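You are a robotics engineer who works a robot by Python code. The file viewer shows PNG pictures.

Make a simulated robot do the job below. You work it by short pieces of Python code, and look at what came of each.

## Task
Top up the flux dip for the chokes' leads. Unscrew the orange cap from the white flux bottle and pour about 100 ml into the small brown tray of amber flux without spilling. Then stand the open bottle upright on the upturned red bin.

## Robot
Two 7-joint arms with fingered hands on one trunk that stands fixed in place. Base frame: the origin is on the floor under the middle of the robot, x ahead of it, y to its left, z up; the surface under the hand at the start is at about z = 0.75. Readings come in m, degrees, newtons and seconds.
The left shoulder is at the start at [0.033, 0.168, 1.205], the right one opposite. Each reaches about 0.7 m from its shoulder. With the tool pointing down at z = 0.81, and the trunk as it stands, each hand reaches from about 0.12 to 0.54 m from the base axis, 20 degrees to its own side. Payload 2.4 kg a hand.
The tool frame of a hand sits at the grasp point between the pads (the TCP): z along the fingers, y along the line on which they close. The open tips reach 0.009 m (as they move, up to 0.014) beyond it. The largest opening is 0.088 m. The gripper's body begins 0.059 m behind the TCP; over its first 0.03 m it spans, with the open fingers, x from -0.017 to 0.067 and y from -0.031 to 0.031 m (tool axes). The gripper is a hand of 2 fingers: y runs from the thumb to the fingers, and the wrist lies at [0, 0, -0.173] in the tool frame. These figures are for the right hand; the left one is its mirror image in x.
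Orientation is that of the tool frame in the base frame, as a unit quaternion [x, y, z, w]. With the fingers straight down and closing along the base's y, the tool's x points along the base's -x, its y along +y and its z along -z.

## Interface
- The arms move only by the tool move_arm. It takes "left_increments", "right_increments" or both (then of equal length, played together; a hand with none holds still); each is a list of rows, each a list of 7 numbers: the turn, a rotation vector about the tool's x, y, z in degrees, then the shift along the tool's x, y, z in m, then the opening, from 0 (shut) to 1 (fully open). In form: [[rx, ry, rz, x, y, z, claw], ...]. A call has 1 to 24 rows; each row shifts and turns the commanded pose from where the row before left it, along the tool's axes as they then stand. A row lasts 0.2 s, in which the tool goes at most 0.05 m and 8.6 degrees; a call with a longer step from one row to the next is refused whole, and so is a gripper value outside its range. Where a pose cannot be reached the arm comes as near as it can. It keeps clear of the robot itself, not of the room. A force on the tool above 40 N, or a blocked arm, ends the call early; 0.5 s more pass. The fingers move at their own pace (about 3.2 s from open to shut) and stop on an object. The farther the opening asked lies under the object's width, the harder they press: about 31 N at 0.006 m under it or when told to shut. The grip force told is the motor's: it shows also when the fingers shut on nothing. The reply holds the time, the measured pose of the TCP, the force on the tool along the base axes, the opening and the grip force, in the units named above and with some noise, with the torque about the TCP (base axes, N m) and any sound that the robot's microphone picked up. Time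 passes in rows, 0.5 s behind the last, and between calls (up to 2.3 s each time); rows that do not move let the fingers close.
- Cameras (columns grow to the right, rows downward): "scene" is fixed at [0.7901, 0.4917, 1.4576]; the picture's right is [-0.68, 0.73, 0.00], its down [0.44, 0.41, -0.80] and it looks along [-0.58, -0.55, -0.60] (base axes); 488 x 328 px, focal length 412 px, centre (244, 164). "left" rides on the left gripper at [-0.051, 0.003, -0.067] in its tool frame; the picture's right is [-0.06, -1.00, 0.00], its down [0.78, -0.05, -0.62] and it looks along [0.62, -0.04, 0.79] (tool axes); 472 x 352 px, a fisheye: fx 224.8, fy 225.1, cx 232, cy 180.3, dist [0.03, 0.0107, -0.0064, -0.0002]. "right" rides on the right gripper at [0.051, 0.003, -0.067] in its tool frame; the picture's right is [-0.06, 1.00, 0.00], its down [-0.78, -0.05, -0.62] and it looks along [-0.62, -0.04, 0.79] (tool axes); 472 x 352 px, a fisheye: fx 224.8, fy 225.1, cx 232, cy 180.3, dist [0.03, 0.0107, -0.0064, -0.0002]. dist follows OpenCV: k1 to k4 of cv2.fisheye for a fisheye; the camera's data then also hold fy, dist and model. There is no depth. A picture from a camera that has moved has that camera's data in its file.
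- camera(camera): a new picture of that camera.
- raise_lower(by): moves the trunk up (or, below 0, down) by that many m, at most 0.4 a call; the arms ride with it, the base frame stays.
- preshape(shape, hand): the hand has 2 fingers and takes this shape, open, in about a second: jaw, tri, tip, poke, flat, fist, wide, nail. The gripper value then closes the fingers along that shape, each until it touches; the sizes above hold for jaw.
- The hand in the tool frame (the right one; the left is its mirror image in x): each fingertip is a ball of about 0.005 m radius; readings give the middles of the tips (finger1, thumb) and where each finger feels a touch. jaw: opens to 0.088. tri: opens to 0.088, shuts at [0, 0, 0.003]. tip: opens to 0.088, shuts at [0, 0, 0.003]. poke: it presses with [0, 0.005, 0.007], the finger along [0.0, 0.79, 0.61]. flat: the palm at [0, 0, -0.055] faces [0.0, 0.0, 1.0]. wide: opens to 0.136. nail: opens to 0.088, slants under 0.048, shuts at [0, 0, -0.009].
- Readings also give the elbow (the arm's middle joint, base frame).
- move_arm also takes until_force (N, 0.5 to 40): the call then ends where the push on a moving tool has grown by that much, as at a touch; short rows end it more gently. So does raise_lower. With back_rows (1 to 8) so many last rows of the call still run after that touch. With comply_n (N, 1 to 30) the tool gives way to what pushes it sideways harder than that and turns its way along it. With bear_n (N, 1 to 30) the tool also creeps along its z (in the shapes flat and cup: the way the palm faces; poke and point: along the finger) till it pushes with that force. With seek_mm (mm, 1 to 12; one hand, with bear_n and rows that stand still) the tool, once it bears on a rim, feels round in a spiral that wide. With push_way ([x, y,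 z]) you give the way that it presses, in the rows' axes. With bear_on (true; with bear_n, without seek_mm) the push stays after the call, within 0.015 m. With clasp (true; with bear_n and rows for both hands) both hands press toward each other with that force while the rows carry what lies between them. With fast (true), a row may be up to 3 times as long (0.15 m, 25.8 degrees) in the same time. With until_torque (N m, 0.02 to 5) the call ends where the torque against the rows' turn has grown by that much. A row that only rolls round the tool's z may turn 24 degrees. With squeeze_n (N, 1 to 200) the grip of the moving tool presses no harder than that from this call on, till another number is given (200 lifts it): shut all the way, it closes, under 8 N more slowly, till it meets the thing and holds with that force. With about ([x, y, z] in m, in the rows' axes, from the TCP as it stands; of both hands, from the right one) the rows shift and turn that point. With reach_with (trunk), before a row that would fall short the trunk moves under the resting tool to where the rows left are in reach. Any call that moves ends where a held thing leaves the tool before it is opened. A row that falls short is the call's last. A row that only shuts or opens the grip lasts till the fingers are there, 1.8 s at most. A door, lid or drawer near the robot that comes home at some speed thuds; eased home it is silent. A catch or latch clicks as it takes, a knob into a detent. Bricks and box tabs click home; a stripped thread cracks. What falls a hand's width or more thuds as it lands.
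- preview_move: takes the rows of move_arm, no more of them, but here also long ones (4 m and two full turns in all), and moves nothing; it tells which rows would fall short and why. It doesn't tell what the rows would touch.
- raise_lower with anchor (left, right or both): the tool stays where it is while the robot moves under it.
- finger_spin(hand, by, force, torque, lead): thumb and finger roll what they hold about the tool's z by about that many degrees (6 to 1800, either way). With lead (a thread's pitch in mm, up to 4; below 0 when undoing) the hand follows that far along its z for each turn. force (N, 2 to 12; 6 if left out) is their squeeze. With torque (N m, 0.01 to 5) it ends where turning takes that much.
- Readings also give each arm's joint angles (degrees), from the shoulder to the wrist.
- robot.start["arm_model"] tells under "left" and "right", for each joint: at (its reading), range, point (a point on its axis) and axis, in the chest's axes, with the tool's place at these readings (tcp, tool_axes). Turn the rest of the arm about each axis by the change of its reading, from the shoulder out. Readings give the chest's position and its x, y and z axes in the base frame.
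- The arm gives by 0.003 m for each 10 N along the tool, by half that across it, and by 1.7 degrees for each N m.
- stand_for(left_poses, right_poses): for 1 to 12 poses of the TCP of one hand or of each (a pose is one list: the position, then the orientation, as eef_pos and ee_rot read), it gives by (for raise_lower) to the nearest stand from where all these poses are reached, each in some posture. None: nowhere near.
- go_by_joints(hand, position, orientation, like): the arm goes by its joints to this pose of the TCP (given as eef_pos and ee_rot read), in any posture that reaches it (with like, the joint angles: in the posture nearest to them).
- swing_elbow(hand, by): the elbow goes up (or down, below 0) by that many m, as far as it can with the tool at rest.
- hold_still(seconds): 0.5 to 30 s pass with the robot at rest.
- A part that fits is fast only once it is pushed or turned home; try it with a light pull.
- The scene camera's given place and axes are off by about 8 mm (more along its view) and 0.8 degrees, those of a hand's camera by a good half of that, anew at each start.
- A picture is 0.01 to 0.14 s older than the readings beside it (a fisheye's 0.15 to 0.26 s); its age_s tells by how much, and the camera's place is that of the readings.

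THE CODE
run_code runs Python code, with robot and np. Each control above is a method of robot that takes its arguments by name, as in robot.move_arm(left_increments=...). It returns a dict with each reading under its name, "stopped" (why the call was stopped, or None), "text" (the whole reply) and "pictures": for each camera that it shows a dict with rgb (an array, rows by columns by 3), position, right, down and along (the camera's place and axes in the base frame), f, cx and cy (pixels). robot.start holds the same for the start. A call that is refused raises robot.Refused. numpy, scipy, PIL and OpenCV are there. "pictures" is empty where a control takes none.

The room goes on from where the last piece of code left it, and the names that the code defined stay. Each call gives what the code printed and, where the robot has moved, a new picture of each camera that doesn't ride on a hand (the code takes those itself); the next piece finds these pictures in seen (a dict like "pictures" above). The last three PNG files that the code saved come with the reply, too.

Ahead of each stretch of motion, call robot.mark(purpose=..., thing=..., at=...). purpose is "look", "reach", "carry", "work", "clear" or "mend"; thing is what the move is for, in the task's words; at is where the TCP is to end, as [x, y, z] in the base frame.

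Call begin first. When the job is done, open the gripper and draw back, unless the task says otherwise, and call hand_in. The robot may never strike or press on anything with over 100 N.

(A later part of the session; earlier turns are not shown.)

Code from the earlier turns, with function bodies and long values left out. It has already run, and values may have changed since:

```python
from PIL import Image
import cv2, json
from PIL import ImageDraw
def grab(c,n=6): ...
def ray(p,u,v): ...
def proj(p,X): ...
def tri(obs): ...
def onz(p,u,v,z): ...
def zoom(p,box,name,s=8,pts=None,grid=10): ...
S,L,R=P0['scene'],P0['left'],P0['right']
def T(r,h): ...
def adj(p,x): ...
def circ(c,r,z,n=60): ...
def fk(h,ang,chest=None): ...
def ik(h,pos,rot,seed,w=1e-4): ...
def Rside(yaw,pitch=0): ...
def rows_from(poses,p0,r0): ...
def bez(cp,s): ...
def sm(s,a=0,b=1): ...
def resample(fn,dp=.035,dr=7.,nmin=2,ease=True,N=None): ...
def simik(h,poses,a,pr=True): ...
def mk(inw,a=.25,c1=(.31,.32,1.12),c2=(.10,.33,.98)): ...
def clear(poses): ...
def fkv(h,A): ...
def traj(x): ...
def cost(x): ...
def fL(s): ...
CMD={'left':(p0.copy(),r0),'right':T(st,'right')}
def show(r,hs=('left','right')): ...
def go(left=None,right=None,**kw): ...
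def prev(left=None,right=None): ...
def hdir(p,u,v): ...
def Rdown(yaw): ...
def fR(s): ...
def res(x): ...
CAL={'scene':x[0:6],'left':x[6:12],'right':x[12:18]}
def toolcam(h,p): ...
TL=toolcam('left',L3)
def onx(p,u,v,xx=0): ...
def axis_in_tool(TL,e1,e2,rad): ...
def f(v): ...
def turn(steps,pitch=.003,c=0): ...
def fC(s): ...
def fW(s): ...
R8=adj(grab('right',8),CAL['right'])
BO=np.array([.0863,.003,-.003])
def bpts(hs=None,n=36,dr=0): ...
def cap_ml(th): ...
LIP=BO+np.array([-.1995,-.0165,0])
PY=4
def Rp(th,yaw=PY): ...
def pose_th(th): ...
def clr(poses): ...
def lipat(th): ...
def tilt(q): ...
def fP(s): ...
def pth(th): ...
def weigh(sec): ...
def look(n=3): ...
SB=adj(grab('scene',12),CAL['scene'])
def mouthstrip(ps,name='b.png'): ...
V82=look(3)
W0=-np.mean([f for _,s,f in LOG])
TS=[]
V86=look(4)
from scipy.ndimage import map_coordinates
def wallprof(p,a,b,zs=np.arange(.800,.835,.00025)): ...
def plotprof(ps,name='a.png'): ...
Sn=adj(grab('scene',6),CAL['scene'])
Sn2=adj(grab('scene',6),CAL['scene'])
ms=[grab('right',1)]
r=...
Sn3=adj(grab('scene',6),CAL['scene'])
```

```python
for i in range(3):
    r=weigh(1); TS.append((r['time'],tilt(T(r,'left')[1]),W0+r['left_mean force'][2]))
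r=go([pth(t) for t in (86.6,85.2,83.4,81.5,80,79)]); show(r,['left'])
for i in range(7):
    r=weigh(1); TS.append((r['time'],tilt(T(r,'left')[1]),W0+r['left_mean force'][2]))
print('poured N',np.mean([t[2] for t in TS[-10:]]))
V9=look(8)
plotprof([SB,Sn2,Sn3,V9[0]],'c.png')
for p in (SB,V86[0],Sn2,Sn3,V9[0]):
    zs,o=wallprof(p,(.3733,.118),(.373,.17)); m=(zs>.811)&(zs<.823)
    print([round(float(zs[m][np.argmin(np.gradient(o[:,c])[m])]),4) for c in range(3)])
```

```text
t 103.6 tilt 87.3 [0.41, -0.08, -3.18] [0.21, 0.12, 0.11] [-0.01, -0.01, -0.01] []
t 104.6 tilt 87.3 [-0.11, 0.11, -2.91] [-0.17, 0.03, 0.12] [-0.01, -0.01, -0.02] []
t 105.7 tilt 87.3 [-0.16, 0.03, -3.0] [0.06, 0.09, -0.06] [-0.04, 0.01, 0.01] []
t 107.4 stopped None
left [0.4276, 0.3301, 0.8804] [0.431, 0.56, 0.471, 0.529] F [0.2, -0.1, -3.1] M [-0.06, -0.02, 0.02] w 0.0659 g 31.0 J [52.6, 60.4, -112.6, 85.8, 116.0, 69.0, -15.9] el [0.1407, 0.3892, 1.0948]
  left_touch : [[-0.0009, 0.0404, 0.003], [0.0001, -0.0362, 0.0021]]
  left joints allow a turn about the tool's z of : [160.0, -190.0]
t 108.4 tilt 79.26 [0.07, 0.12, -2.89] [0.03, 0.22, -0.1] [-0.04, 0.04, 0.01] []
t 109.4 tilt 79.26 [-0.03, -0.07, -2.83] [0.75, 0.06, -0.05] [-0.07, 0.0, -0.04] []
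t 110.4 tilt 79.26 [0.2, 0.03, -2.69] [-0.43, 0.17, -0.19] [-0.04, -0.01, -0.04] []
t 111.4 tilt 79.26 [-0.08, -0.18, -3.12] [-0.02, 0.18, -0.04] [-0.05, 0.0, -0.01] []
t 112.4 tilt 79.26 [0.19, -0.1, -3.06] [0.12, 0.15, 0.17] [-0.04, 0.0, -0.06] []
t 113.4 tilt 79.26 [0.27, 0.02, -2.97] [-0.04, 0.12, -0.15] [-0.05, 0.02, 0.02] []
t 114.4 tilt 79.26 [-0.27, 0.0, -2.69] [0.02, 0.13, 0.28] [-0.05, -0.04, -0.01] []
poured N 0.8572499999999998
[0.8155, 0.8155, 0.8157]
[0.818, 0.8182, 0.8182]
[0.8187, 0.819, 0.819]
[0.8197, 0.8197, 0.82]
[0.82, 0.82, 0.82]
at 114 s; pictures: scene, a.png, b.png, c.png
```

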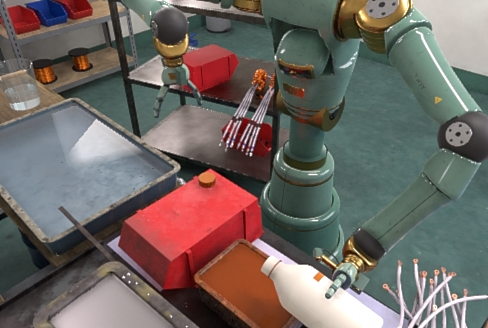

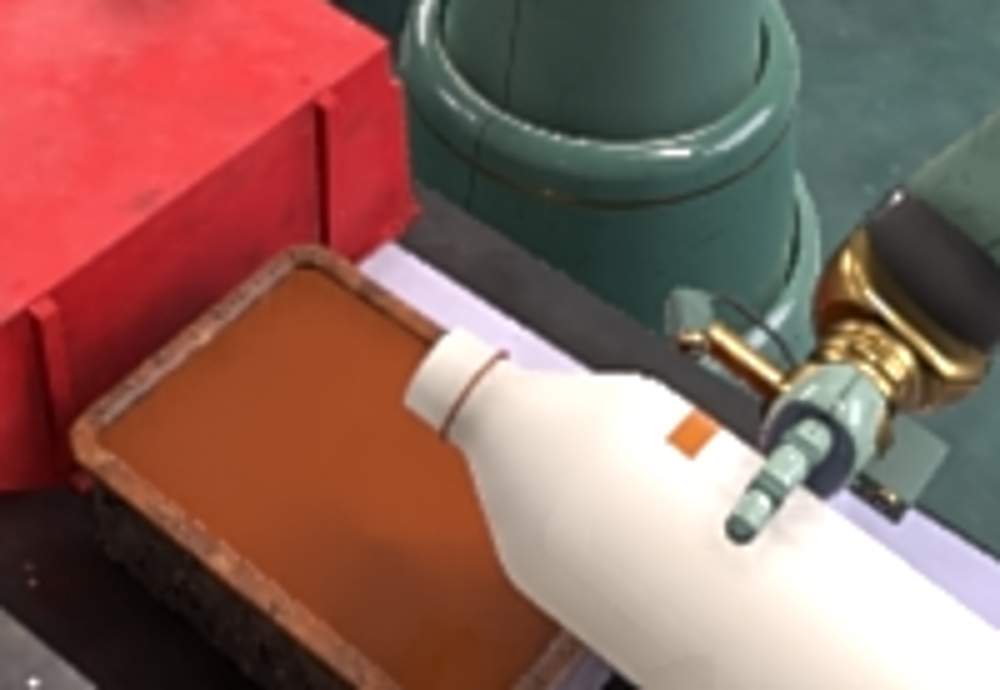

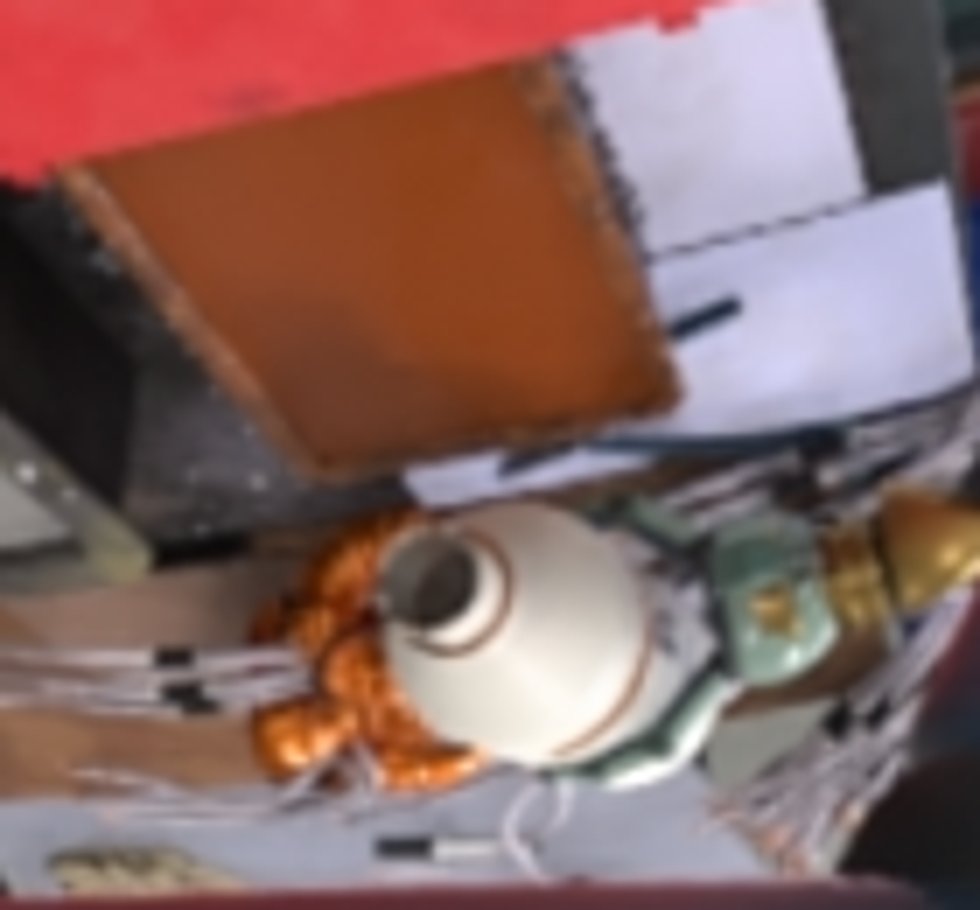

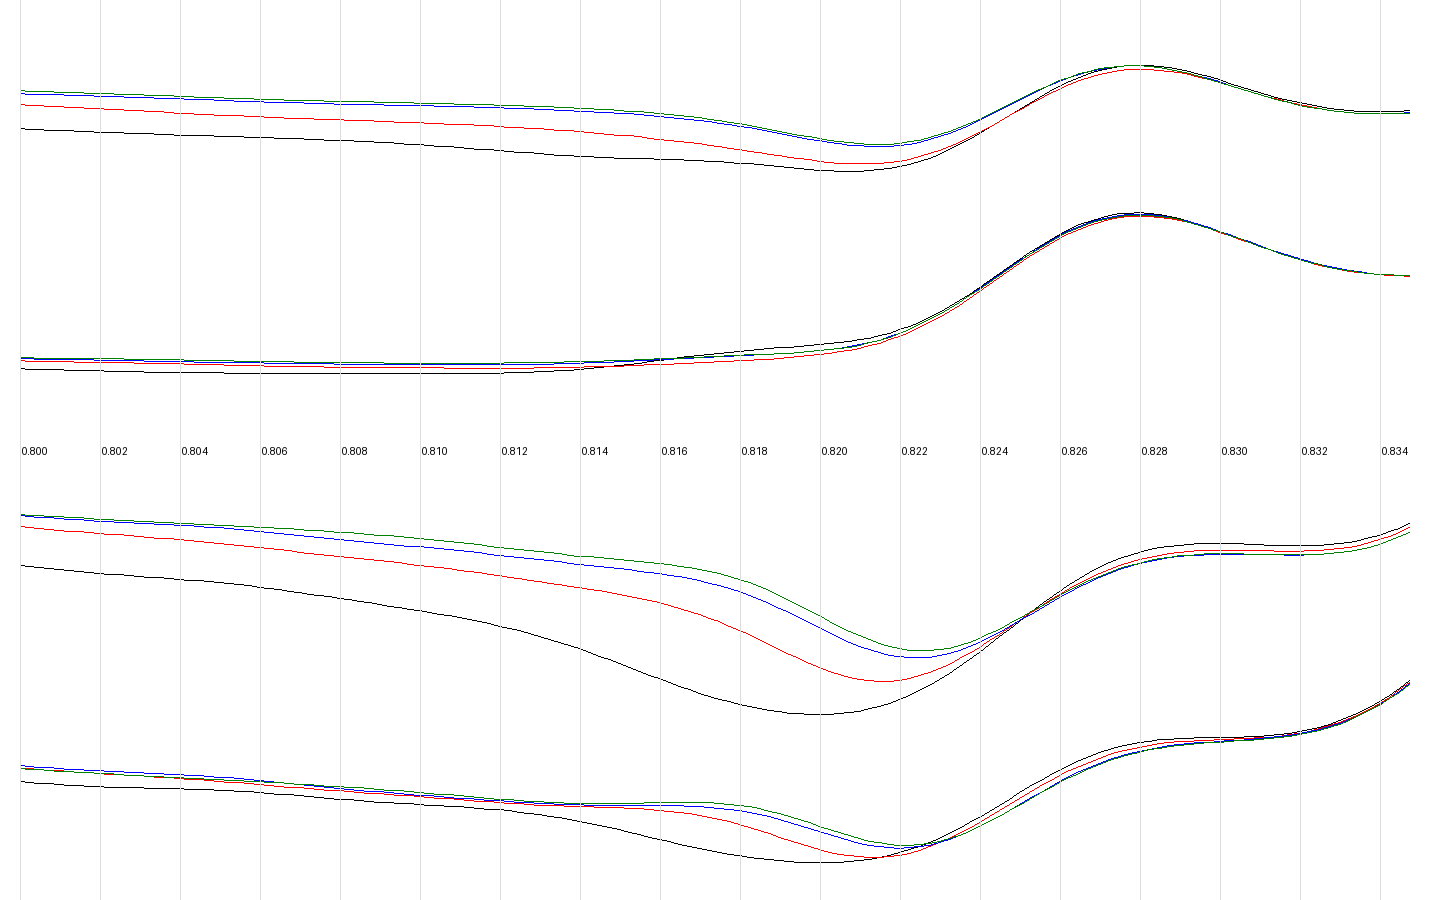

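```python
pk,qk=CMD['left']
YB=-25; RB=Rside(YB)
PB=np.array([.408,0.0,.863])-RB.apply(BO); print(PB)
PA=PB+[0,0,.009]
def fB(s): return bez([pk,pk+[0,0,.07],(.428,.29,1.005),(.415,.05,1.0),PA+[0,0,.04],PA],s),Rp(79*(1-np.clip(s/.62,0,1))**1.3,PY+(YB-PY)*sm(s,.25,.9)),0
ps=resample(fB,dp=.022,dr=6,N=24); c=clr(ps[:-3]); print(c); t=prev(ps); print(t)
rw=np.array(rows_from(ps,pk,qk)); print(np.linalg.norm(rw[:,:3],axis=1).max(),np.linalg.norm(rw[:,3:6],axis=1).max())
for p,q,_ in ps: print(p,p+q.apply(LIP),round(tilt(q)))
if min(c.values())>=.011 and t.startswith('every'):
    robot.mark(purpose='carry',thing='open white flux bottle onto the upturned red bin',at=[float(v) for v in PB])
    r=go(ps); show(r,['left'])
    R11=adj(grab('right',3),CAL['right']); S11=adj(grab('scene',6),CAL['scene']); L11=adj(grab('left',3),CAL['left'])
    pL,qL=T(r,'left'); X=pL+qL.apply(bpts([0.003,.128,.1995],n=50)); print(tilt(qL))
    zoom(S11,(110,100,350,328),'a.png',s=5,pts=proj(S11,X),grid=0)
    zoom(R11,(0,0,472,352),'b.png',s=2,pts=proj(R11,X),grid=0)
    zoom(L11,(0,0,472,352),'c.png',s=2,grid=0)
```

```text
[ 0.4095 -0.004   0.9493]
{'tray': 0.017, 'wires': 0.018, 'choke': 0.021, 'bin': 0.036, 'cap': 0.05}
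every row is in reach
left fingertips at the last pose, as now bent (base frame): [[0.429, 0.031, 0.959], [0.394, -0.042, 0.959]]
5.736719551169602 0.021033834133317754
[0.4281 0.3328 0.882 ] [0.433  0.2195 0.8941] 77
[0.4281 0.3323 0.8901] [0.4329 0.22   0.9098] 73
[0.428  0.3303 0.9019] [0.4327 0.2205 0.9327] 68
[0.4279 0.3264 0.9134] [0.4323 0.2203 0.955 ] 62
[0.4277 0.3205 0.9245] [0.4318 0.2191 0.9765] 56
[0.4274 0.3122 0.935 ] [0.4311 0.2164 0.9969] 50
[0.427  0.3012 0.9449] [0.4302 0.2121 1.0161] 45
[0.4264 0.2875 0.9542] [0.4291 0.2059 1.0339] 39
[0.4257 0.2709 0.9626] [0.4271 0.1977 1.05  ] 33
[0.4248 0.2517 0.9701] [0.4244 0.1873 1.0642] 28
[0.4238 0.2316 0.9762] [0.4216 0.1759 1.0757] 22
[0.4228 0.2112 0.981 ] [0.4189 0.1638 1.0847] 18
[0.4217 0.1905 0.9849] [0.4165 0.1511 1.0917] 14
[0.4206 0.1697 0.9878] [0.4146 0.1378 1.0972] 10
[0.4194 0.1489 0.9901] [0.413  0.124  1.1012] 6
[0.4182 0.1279 0.9916] [0.4118 0.1094 1.1039] 3
[0.417  0.1069 0.9923] [0.4109 0.0936 1.1054] 0
[0.4157 0.0859 0.9924] [0.4092 0.0737 1.1056] 0
[0.4144 0.065  0.9915] [0.4073 0.0531 1.1047] 0
[0.413  0.0441 0.9894] [0.4054 0.0325 1.1026] 0
[0.4116 0.0235 0.9853] [0.4035 0.0123 1.0985] 0
[0.4102 0.0045 0.9766] [ 0.4018 -0.0064  1.0898] 0
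[ 0.4095 -0.0032  0.9652] [ 0.4011 -0.0142  1.0784] 0
[ 0.4095 -0.004   0.9583] [ 0.401  -0.015   1.0715] 0
t 120.4 stopped None
left [0.4084, -0.0068, 0.9594] [0.155, 0.691, -0.153, 0.689] F [0.8, -0.4, -2.9] M [-0.02, -0.03, -0.01] w 0.0657 g 31.3 J [53.7, 34.6, -101.5, 110.7, 127.0, 62.6, 18.8] el [0.2132, 0.2988, 1.0474]
  left_touch : [[0.0003, 0.0413, 0.0024], [0.0002, -0.0351, 0.0022]]
  left joints allow a turn about the tool's z of : [220.0, -240.0]
0.2292249936429799
at 120 s; pictures: scene, a.png, b.png, c.png
```

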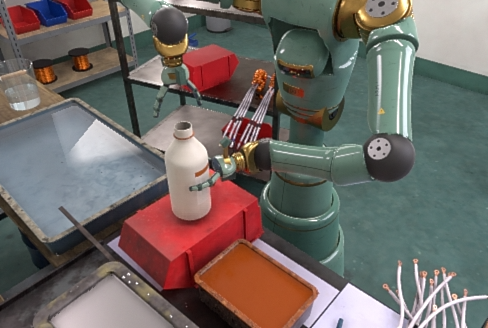

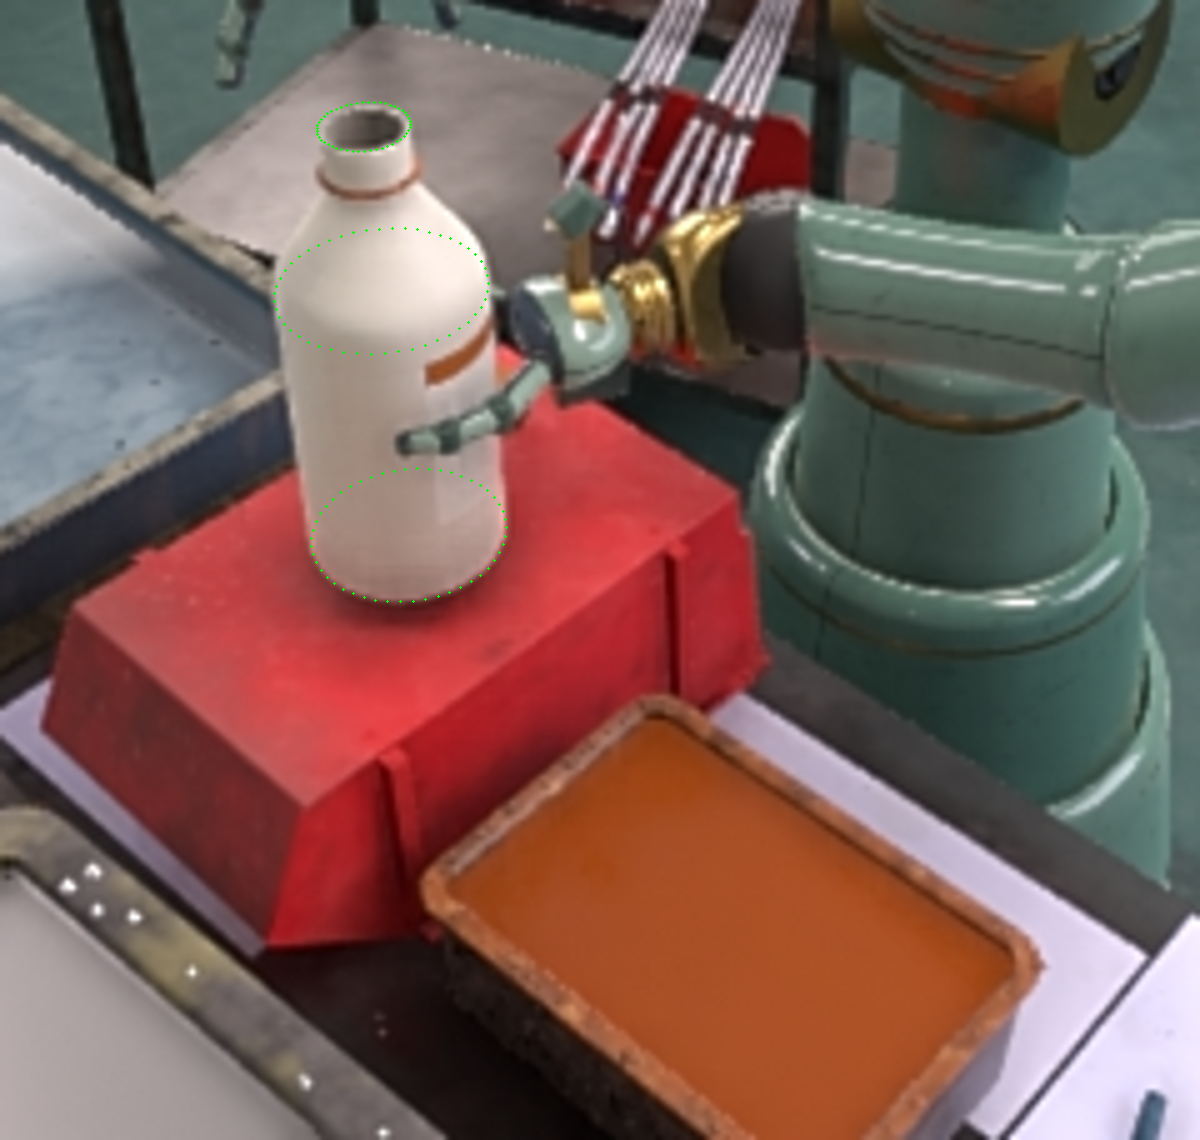

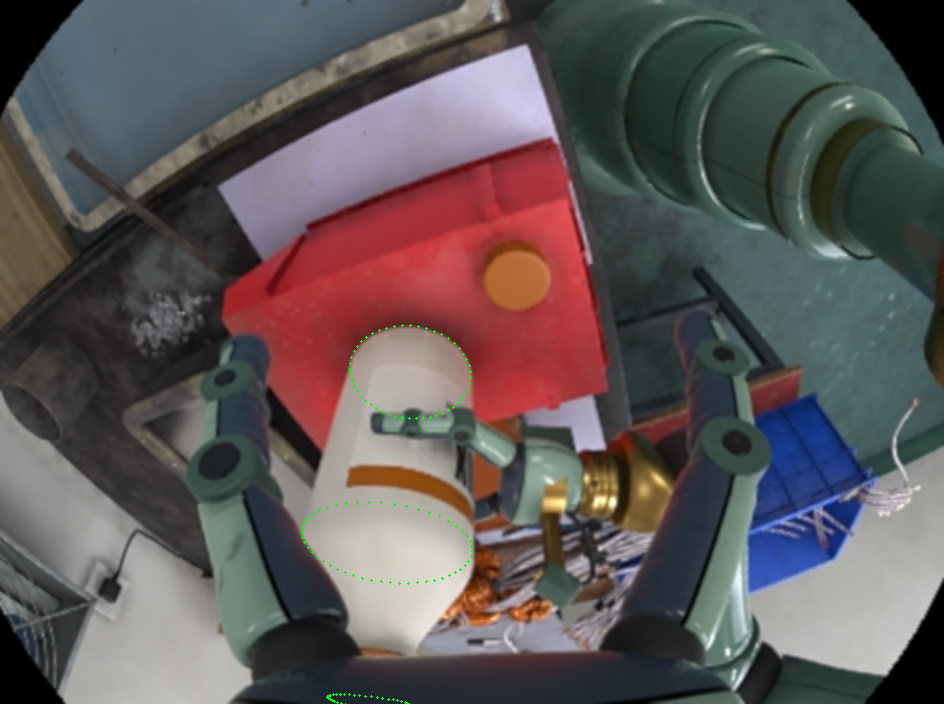

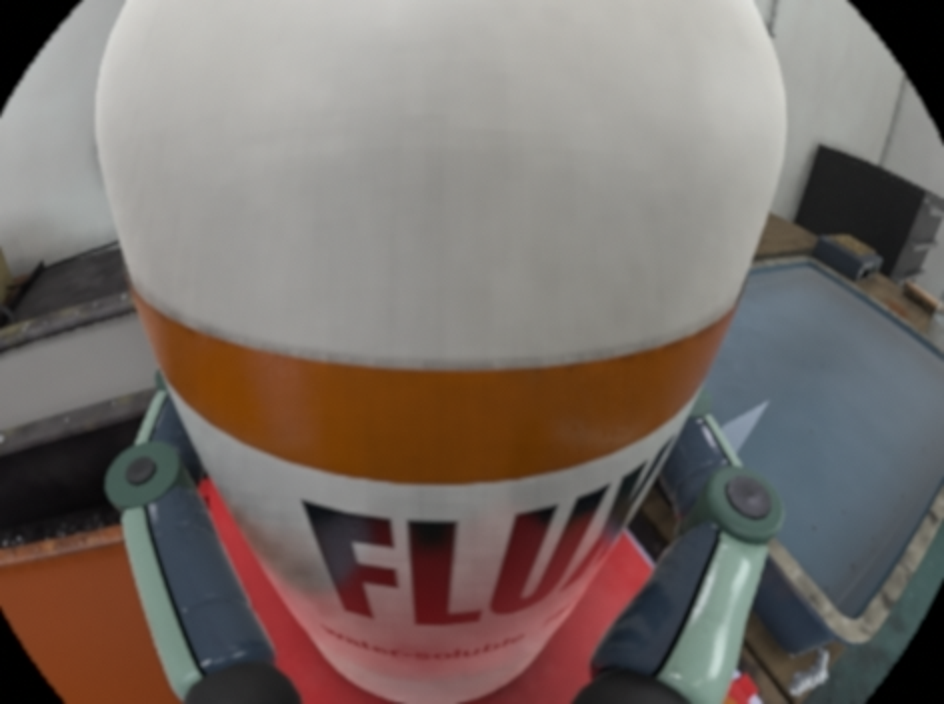

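```python
pk,qk=CMD['left']
r=go([(pk-np.array([0,0,d]),qk,0) for d in (.003,.006,.008,.0095,.011,.012,.013,.014,.015)],until_force=3); show(r,['left'])
r=weigh(.5)
```

```text
t 122.5 stopped stopped in row 8 (left hand): the force on the tool changed by as much as was asked; the commanded pose now lies on the row's line, as far along as the tool got
left [0.407, -0.0068, 0.948] [0.154, 0.691, -0.153, 0.689] F [-1.1, 0.6, -0.3] M [-0.03, -0.01, -0.01] w 0.0654 g 31.3 J [52.4, 34.0, -101.6, 108.6, 125.2, 62.2, 20.3] el [0.2111, 0.295, 1.0464]
  left_touch : [[0.0, 0.0422, 0.001], [0.0001, -0.0349, 0.0033]]
  left joints allow a turn about the tool's z of : [220.0, -240.0]
  stopped in row 8 (left hand) : the force on the tool changed by as much as was asked; the commanded pose now lies on the row's line, as far along as the tool got
t 123.0 tilt 0.18 [-0.66, 0.44, -0.11] [0.0, -0.32, 0.06] [0.01, -0.02, 0.02] []
at 123 s; pictures: scene
```

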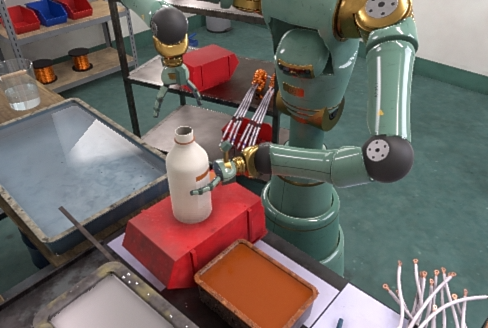

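```python
pk,qk=CMD['left']
END=pk+qk.apply([0,.003,-.115])+np.array([0,.02,.015])
robot.mark(purpose='clear',thing='white flux bottle',at=[float(v) for v in END])
r=go([(pk,qk,1),(pk,qk,1)]); show(r,['left']); print(r['left_fingertips'])
L12=adj(grab('left',3),CAL['left']); zoom(L12,(0,0,472,352),'c.png',s=2,grid=0)
```

```text
t 124.5 stopped None
left [0.4071, -0.0068, 0.9481] [0.154, 0.691, -0.152, 0.69] F [0.0, 0.1, -0.5] M [-0.01, 0.02, -0.03] w 0.0875 g 0.0 J [52.5, 34.0, -101.6, 108.6, 125.2, 62.2, 20.3] el [0.2111, 0.295, 1.0464]
  left_mean force : [-0.3, 0.7, -0.13]
  left_touch : [[-0.0002, 0.0393, -0.0137], None]
  right_mean force : [-0.04, 0.12, -0.17]
  left joints allow a turn about the tool's z of : [220.0, -240.0]
[[-0.0007, 0.0493, 0.004], [0.0, -0.0495, 0.0028]]
at 125 s; pictures: scene, c.png
```

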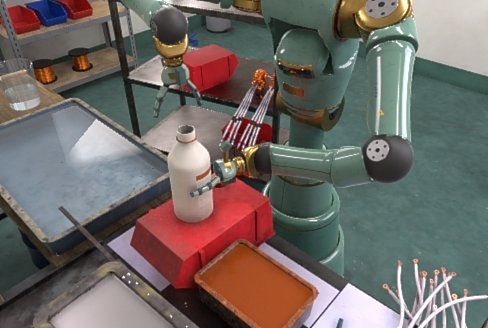

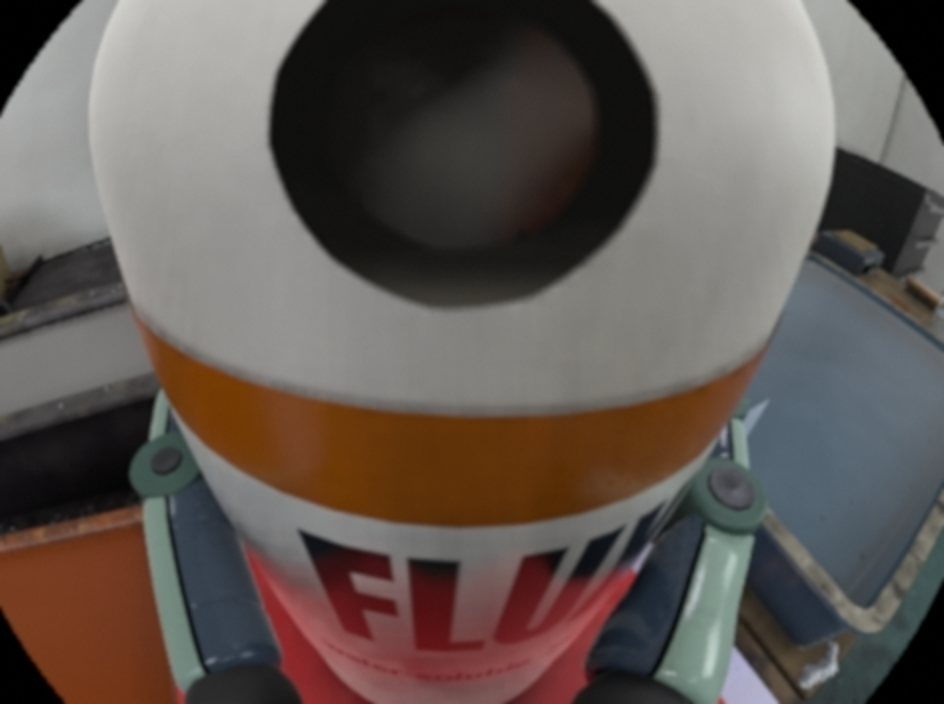

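```python
Sp=adj(seen['scene'],CAL['scene'])
S12=adj(grab('scene',1),CAL['scene']); R12=adj(grab('right',1),CAL['right'])
BIN=np.array([[.2806,-.0797,.863],[.283,.0704,.863],[.5208,.0669,.863],[.518,-.0849,.863]])
edge=np.vstack([np.linspace(BIN[i],BIN[(i+1)%4],30) for i in range(4)])
zoom(Sp,(100,110,340,310),'a.png',s=5,pts=proj(Sp,edge))
zoom(S12,(100,110,340,310),'b.png',s=5,pts=proj(S12,edge))
zoom(R12,(90,10,370,290),'c.png',s=4,pts=proj(R12,edge))
```

```text
at 126 s; pictures: a.png, b.png, c.png
```

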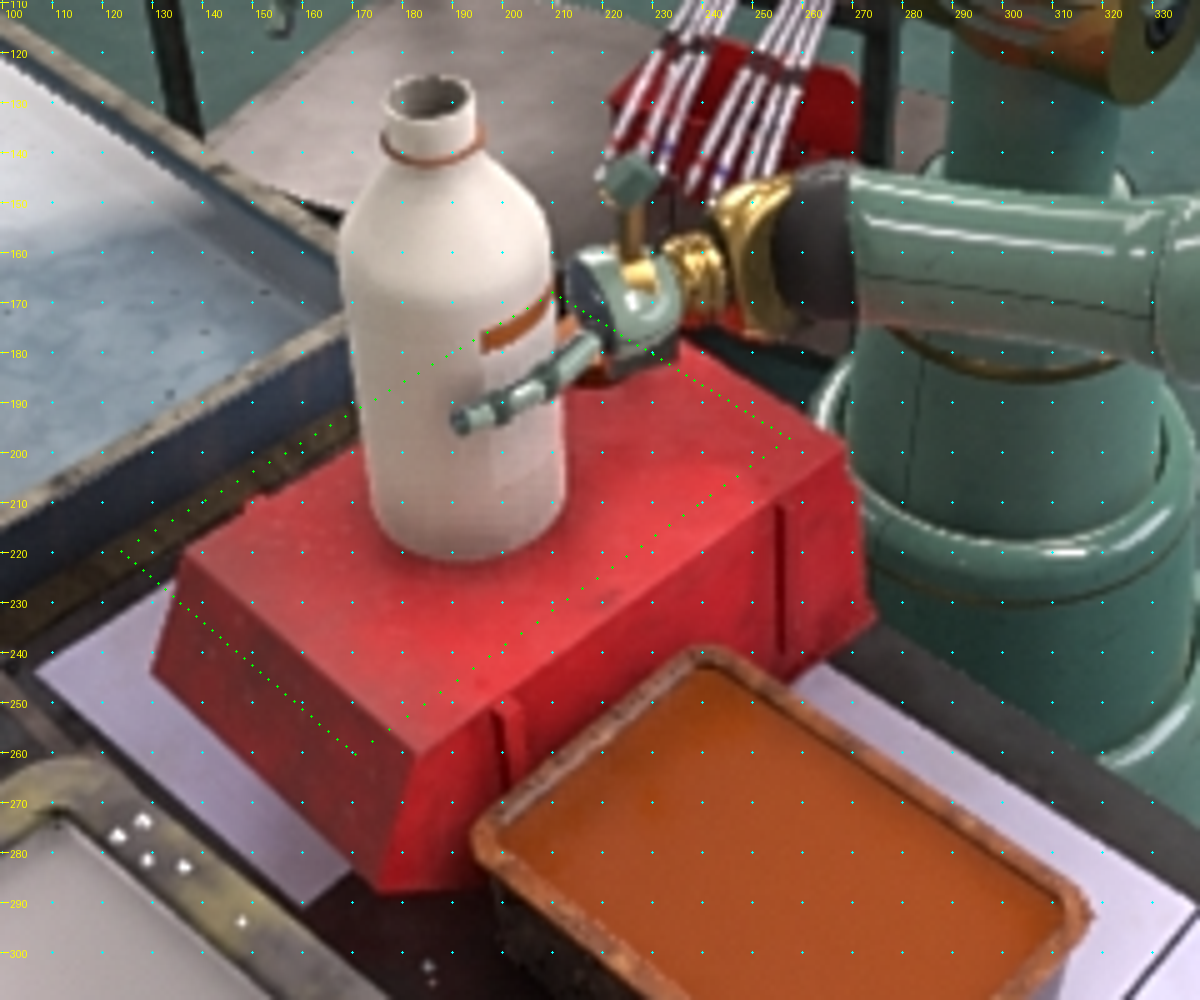

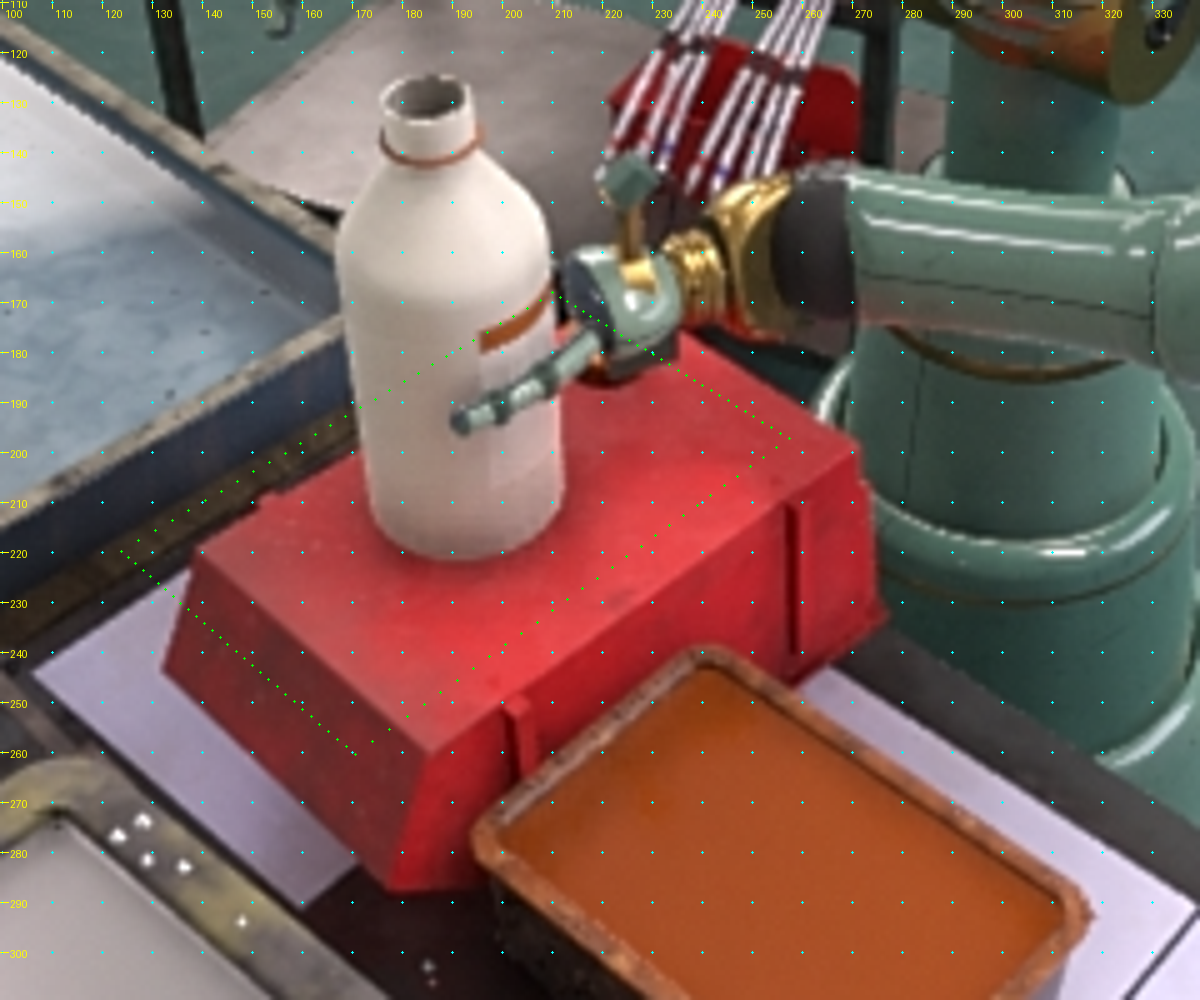

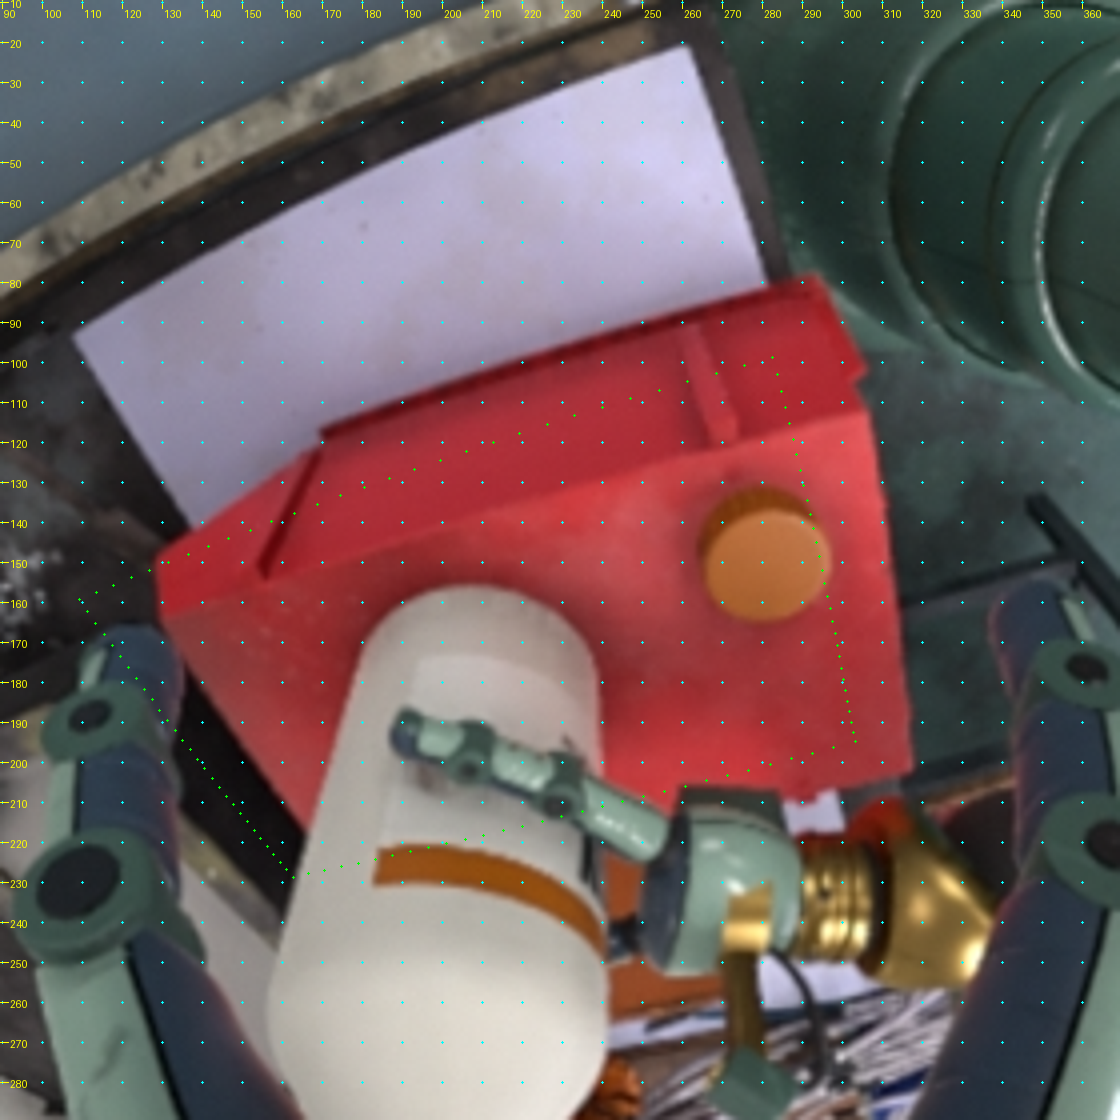

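```python
S13=adj(grab('scene',10),CAL['scene']); R13=adj(grab('right',6),CAL['right']); L13=adj(grab('left',3),CAL['left'])
def shift(a,b,box,m=22):
    x0,y0,x1,y1=box; s=4
    A=cv2.resize(a['rgb'][y0:y1,x0:x1],None,fx=s,fy=s,interpolation=cv2.INTER_CUBIC)
    Bq=cv2.resize(b['rgb'][y0-m:y1+m,x0-m:x1+m],None,fx=s,fy=s,interpolation=cv2.INTER_CUBIC)
    q=cv2.matchTemplate(Bq,A,cv2.TM_CCOEFF_NORMED); _,v,_,l=cv2.minMaxLoc(q); return l[0]/s-m,l[1]/s-m,round(v,2)
print('bin since S12',shift(S12,S13,(175,245,195,275),6),shift(R12,R13,(260,125,302,170),8))
print('bin Sp->S12',shift(Sp,S12,(173,245,193,275),6))
print('tray',shift(S11,S13,(300,280,322,305),6),shift(S11,S13,(200,285,235,315),6))
for n_,uv,o in [('FL',(185.5,260),BIN[2]),('FR',(138.7,219.5),BIN[3]),('NL',(271.3,198.5),BIN[1])]: print(n_,onz(S13,*uv,.863)-o)
print('NR',onz(R13,306,112,.863)-onz(R8,282,100,.863),'NL',onz(R13,317.5,202.5,.863)-onz(R8,303.5,195.5,.863))
zoom(S13,(100,110,340,328),'b.png',s=5,grid=0)
zoom(L13,(0,0,472,352),'c.png',s=2,grid=0)
```

```text
bin since S12 (0.0, 0.0, 1.0) (0.0, 0.0, 1.0)
bin Sp->S12 (2.25, -0.25, 1.0)
tray (0.0, 0.0, 1.0) (0.0, 0.0, 1.0)
FL [-0.0193  0.0195  0.    ]
FR [-0.021   0.0219  0.    ]
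NL [-0.0173  0.025   0.    ]
NR [-0.0245  0.0225  0.    ] NL [-0.0206  0.0244  0.    ]
at 126 s; pictures: b.png, c.png
```

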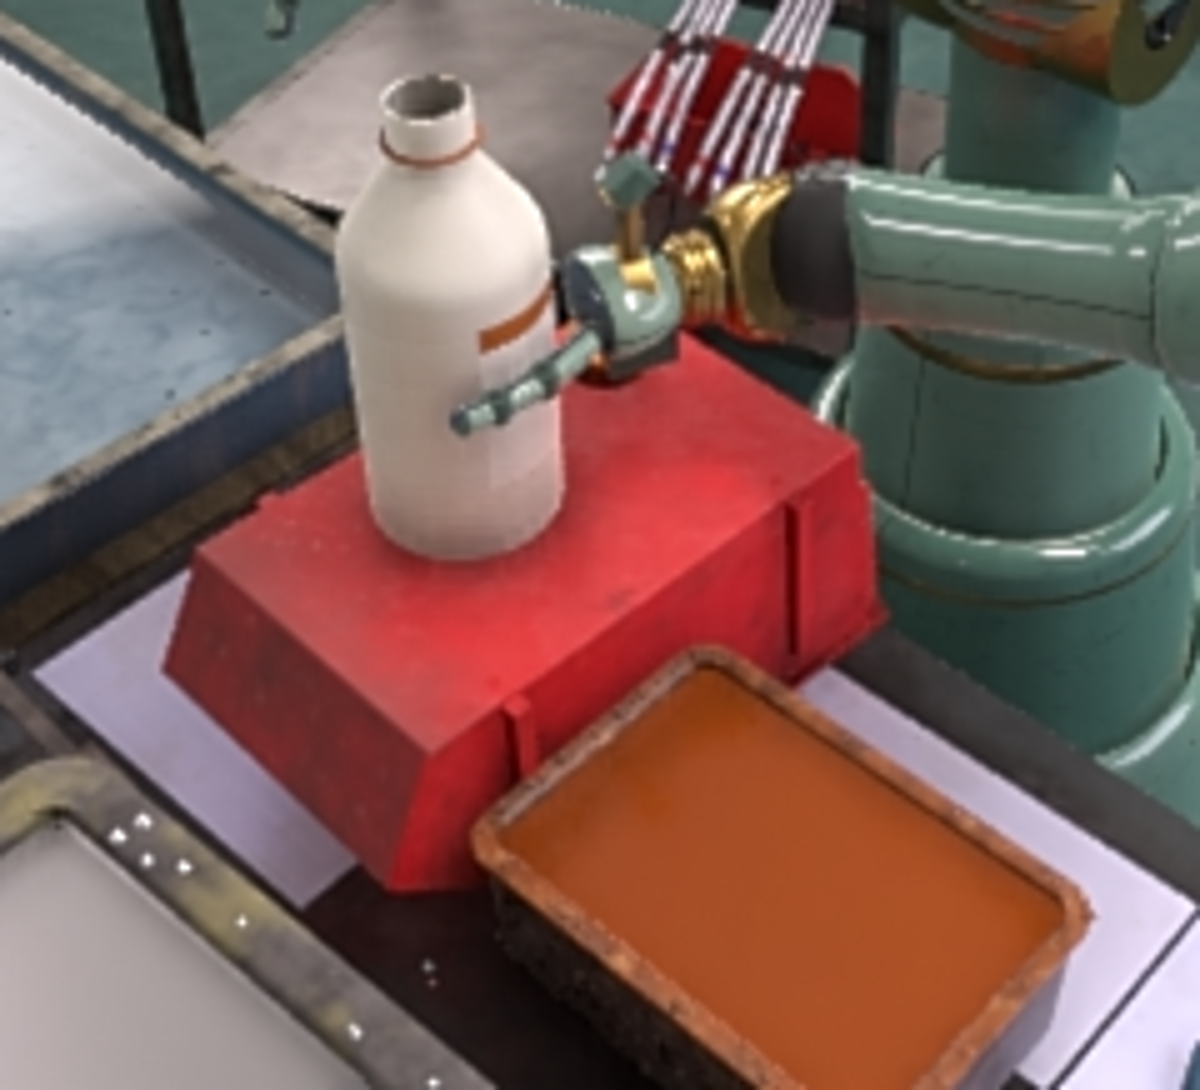

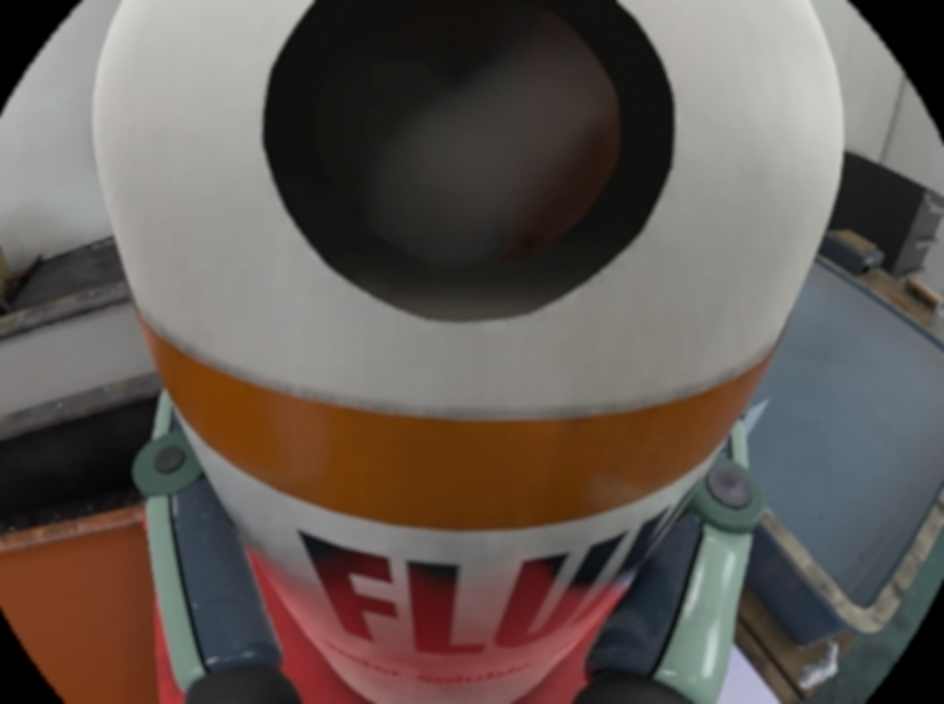

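```python
cy,cz=axis_in_tool(TL,(140/2,318/2),(782/2,335/2),.04); print('bottle in tool',cy,cz)
pk,qk=CMD['left']
def binpos():
    p=grab('right',1); s=grab('scene',1)
    return shift(R13,p,(260,125,302,170),20),shift(S13,s,(175,245,195,275),10)
r=go([(pk+qk.apply([0,cy,-d]),qk,1) for d in (.004,.012,.02)]); show(r,['left']); b1=binpos(); print(b1)
r=robot.hold_still(seconds=.5); b2=binpos(); print(r['time'],b2,r.get('left_touch'))
if np.hypot(b2[0][0]-b1[0][0],b2[0][1]-b1[0][1])<.6:
    p1=CMD['left'][0]
    def fE(s): return bez([p1,p1+qk.apply([0,0,-.06]),END],s),qk,1
    ps=resample(fE,dp=.022); t=prev(ps); print(t)
    r=go(ps); show(r); print(binpos())
S14=adj(grab('scene',3),CAL['scene']); R14=adj(grab('right',2),CAL['right']); L14=adj(grab('left',2),CAL['left'])
zoom(S14,(100,110,340,328),'a.png',s=4,grid=0); zoom(R14,(0,0,472,352),'b.png',s=2,grid=0); zoom(L14,(0,0,472,352),'c.png',s=2,grid=0)
```

```text
bottle in tool -0.000251377459272689 -0.008137363397414207
t 126.7 stopped None
left [0.3907, 0.0021, 0.9467] [0.155, 0.691, -0.153, 0.69] F [0.1, 0.7, 0.2] M [0.0, 0.01, -0.02] w 0.0875 g 0.0 J [50.8, 36.4, -102.3, 112.3, 123.4, 64.0, 19.3] el [0.2036, 0.3079, 1.0439]
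  left joints allow a turn about the tool's z of : [220.0, -240.0]
((0.0, -0.25, 0.99), (0.0, -0.25, 1.0))
127.2 ((0.25, -0.25, 0.99), (0.0, -0.25, 1.0)) None
every row is in reach
left fingertips at the last pose, as now bent (base frame): [[0.329, 0.108, 0.963], [0.286, 0.018, 0.962]]
t 129.1 stopped None
left [0.305, 0.0647, 0.9638] [0.154, 0.691, -0.152, 0.689] F [-0.5, 0.0, 0.5] M [-0.01, 0.02, 0.02] w 0.0874 g 0.1 J [45.2, 53.2, -109.5, 130.9, 110.6, 69.9, 18.6] el [0.1482, 0.3677, 1.0627]
right [0.3252, -0.1175, 1.0279] [-0.598, 0.801, -0.002, 0.0] F [-0.5, 0.7, 0.3] M [0.02, 0.0, -0.02] w 0.0864 g 0.0 J [103.2, 47.7, -102.3, 124.0, 93.0, -82.4, -88.1] el [0.2344, -0.3491, 1.2351]
  left joints allow a turn about the tool's z of : [200.0, -160.0]
((0.25, -0.75, 0.96), (0.0, -0.25, 1.0))
at 129 s; pictures: scene, a.png, b.png, c.png
```

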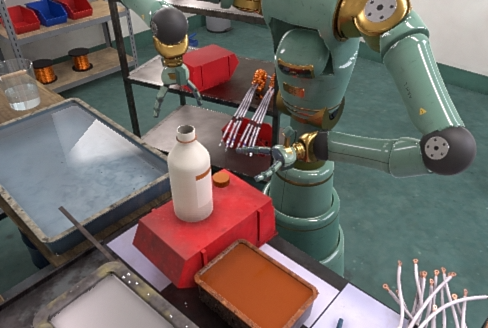

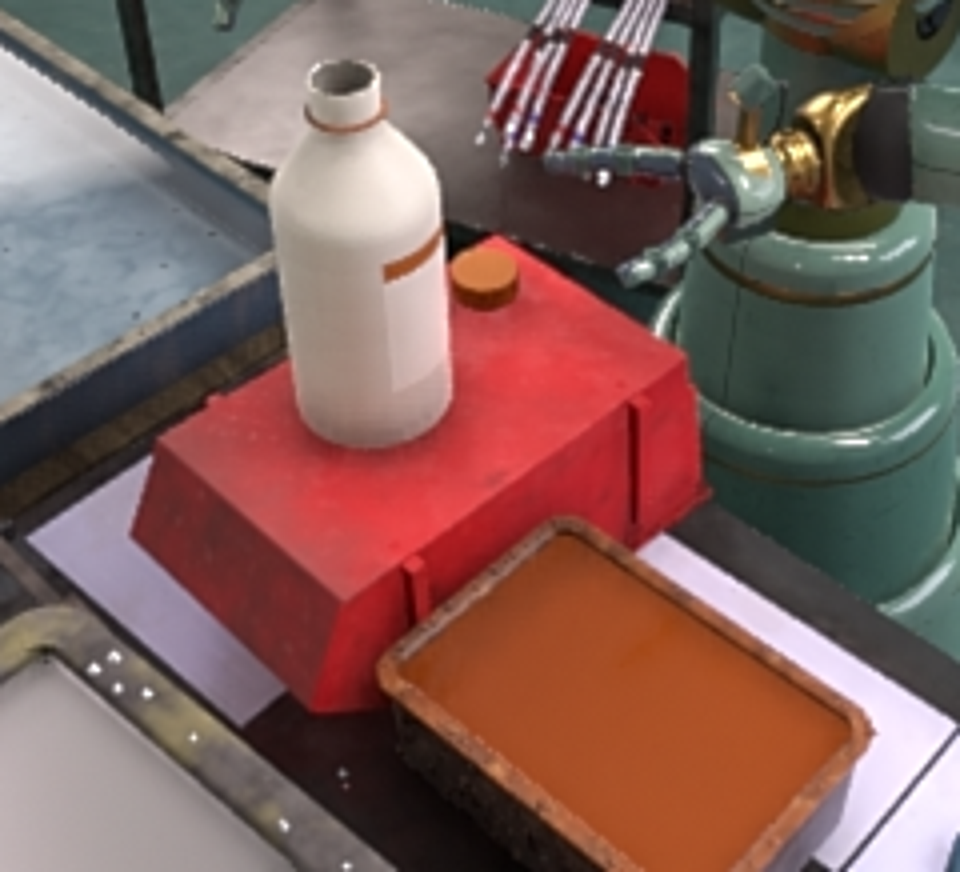

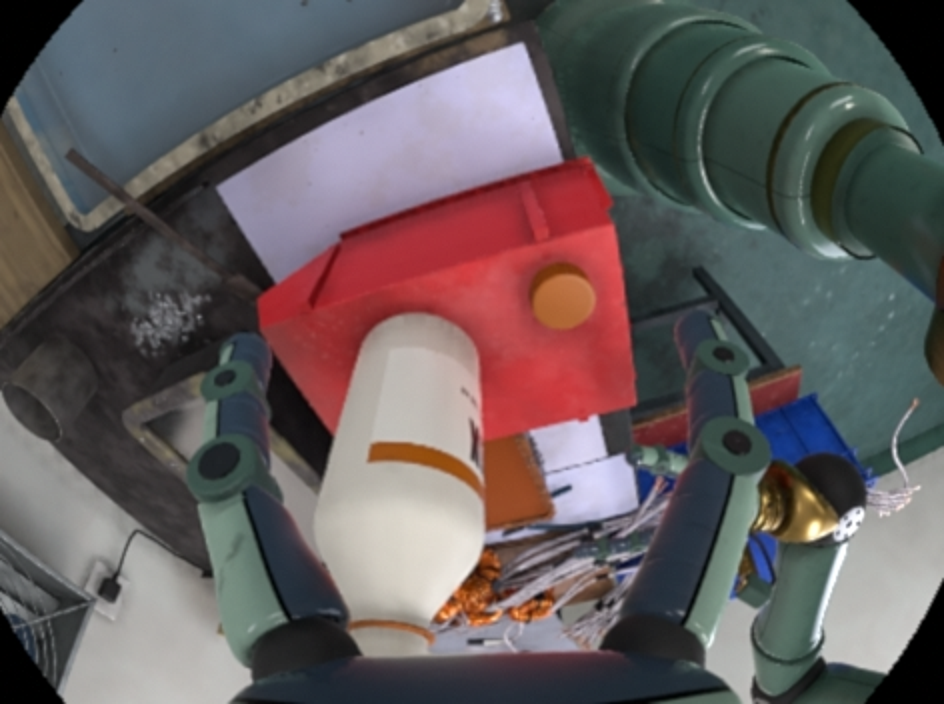

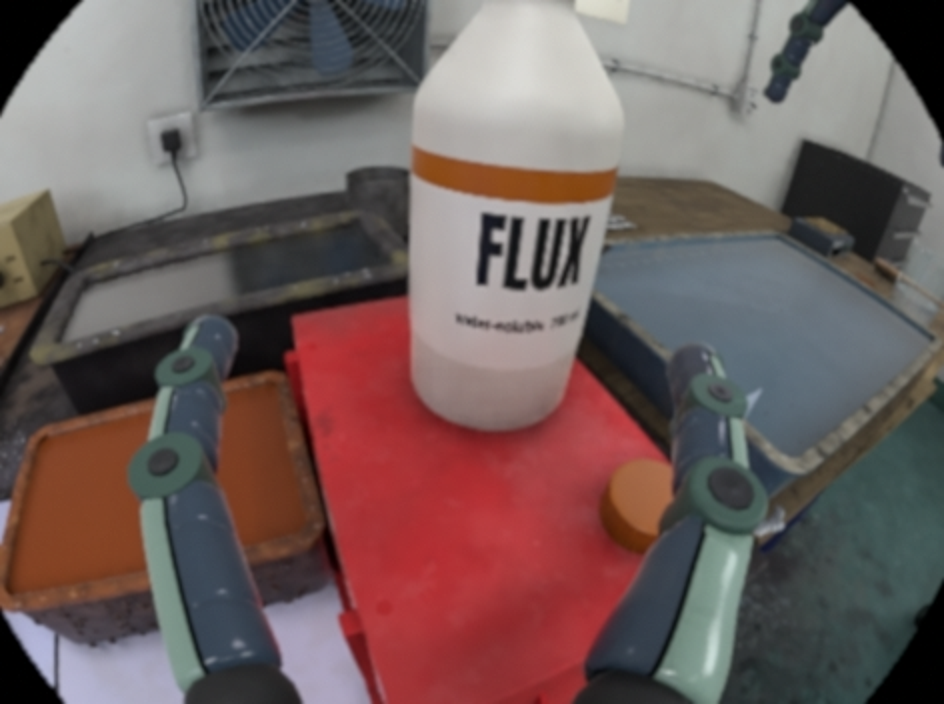

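```python
r=robot.hold_still(seconds=4)
S15=adj(grab('scene',10),CAL['scene']); R15=adj(grab('right',4),CAL['right'])
print('bin',shift(S14,S15,(175,245,195,275),6),'bottle',shift(S14,S15,(170,120,202,150),6),'cap',shift(S14,S15,(211,169,232,189),6),'tray vs start',shift(S,S15,(194,272,225,312),6),'pliers',shift(S,S15,(334,312,348,323),4))
print('bottle base',onz(S15,192.3,208.5,.863),'mouth',onz(S15,185.5,129,1.0625))
for p in (adj(S,CAL['scene']),S15):
    zs,o=wallprof(p,(.3733,.118),(.3724,.265)); m=(zs>.811)&(zs<.823)
    print([round(float(zs[m][np.argmin(np.gradient(o[:,c])[m])]),4) for c in range(3)])
W=Image.new('RGB',(1464,984*1)); W.paste(Image.fromarray(S15['rgb']).resize((1464,984),Image.LANCZOS)); W.save('a.png')
```

```text
bin (0.0, 0.0, 1.0) bottle (0.0, 0.0, 1.0) cap (0.0, 0.0, 1.0) tray vs start (0.25, 0.0, 0.98) pliers (0.0, 0.0, 0.99)
bottle base [ 0.4017 -0.0069  0.863 ] mouth [ 0.4026 -0.0011  1.0625]
[0.8155, 0.8157, 0.8157]
[0.8205, 0.8205, 0.8205]
at 133 s; pictures: scene, a.png
```

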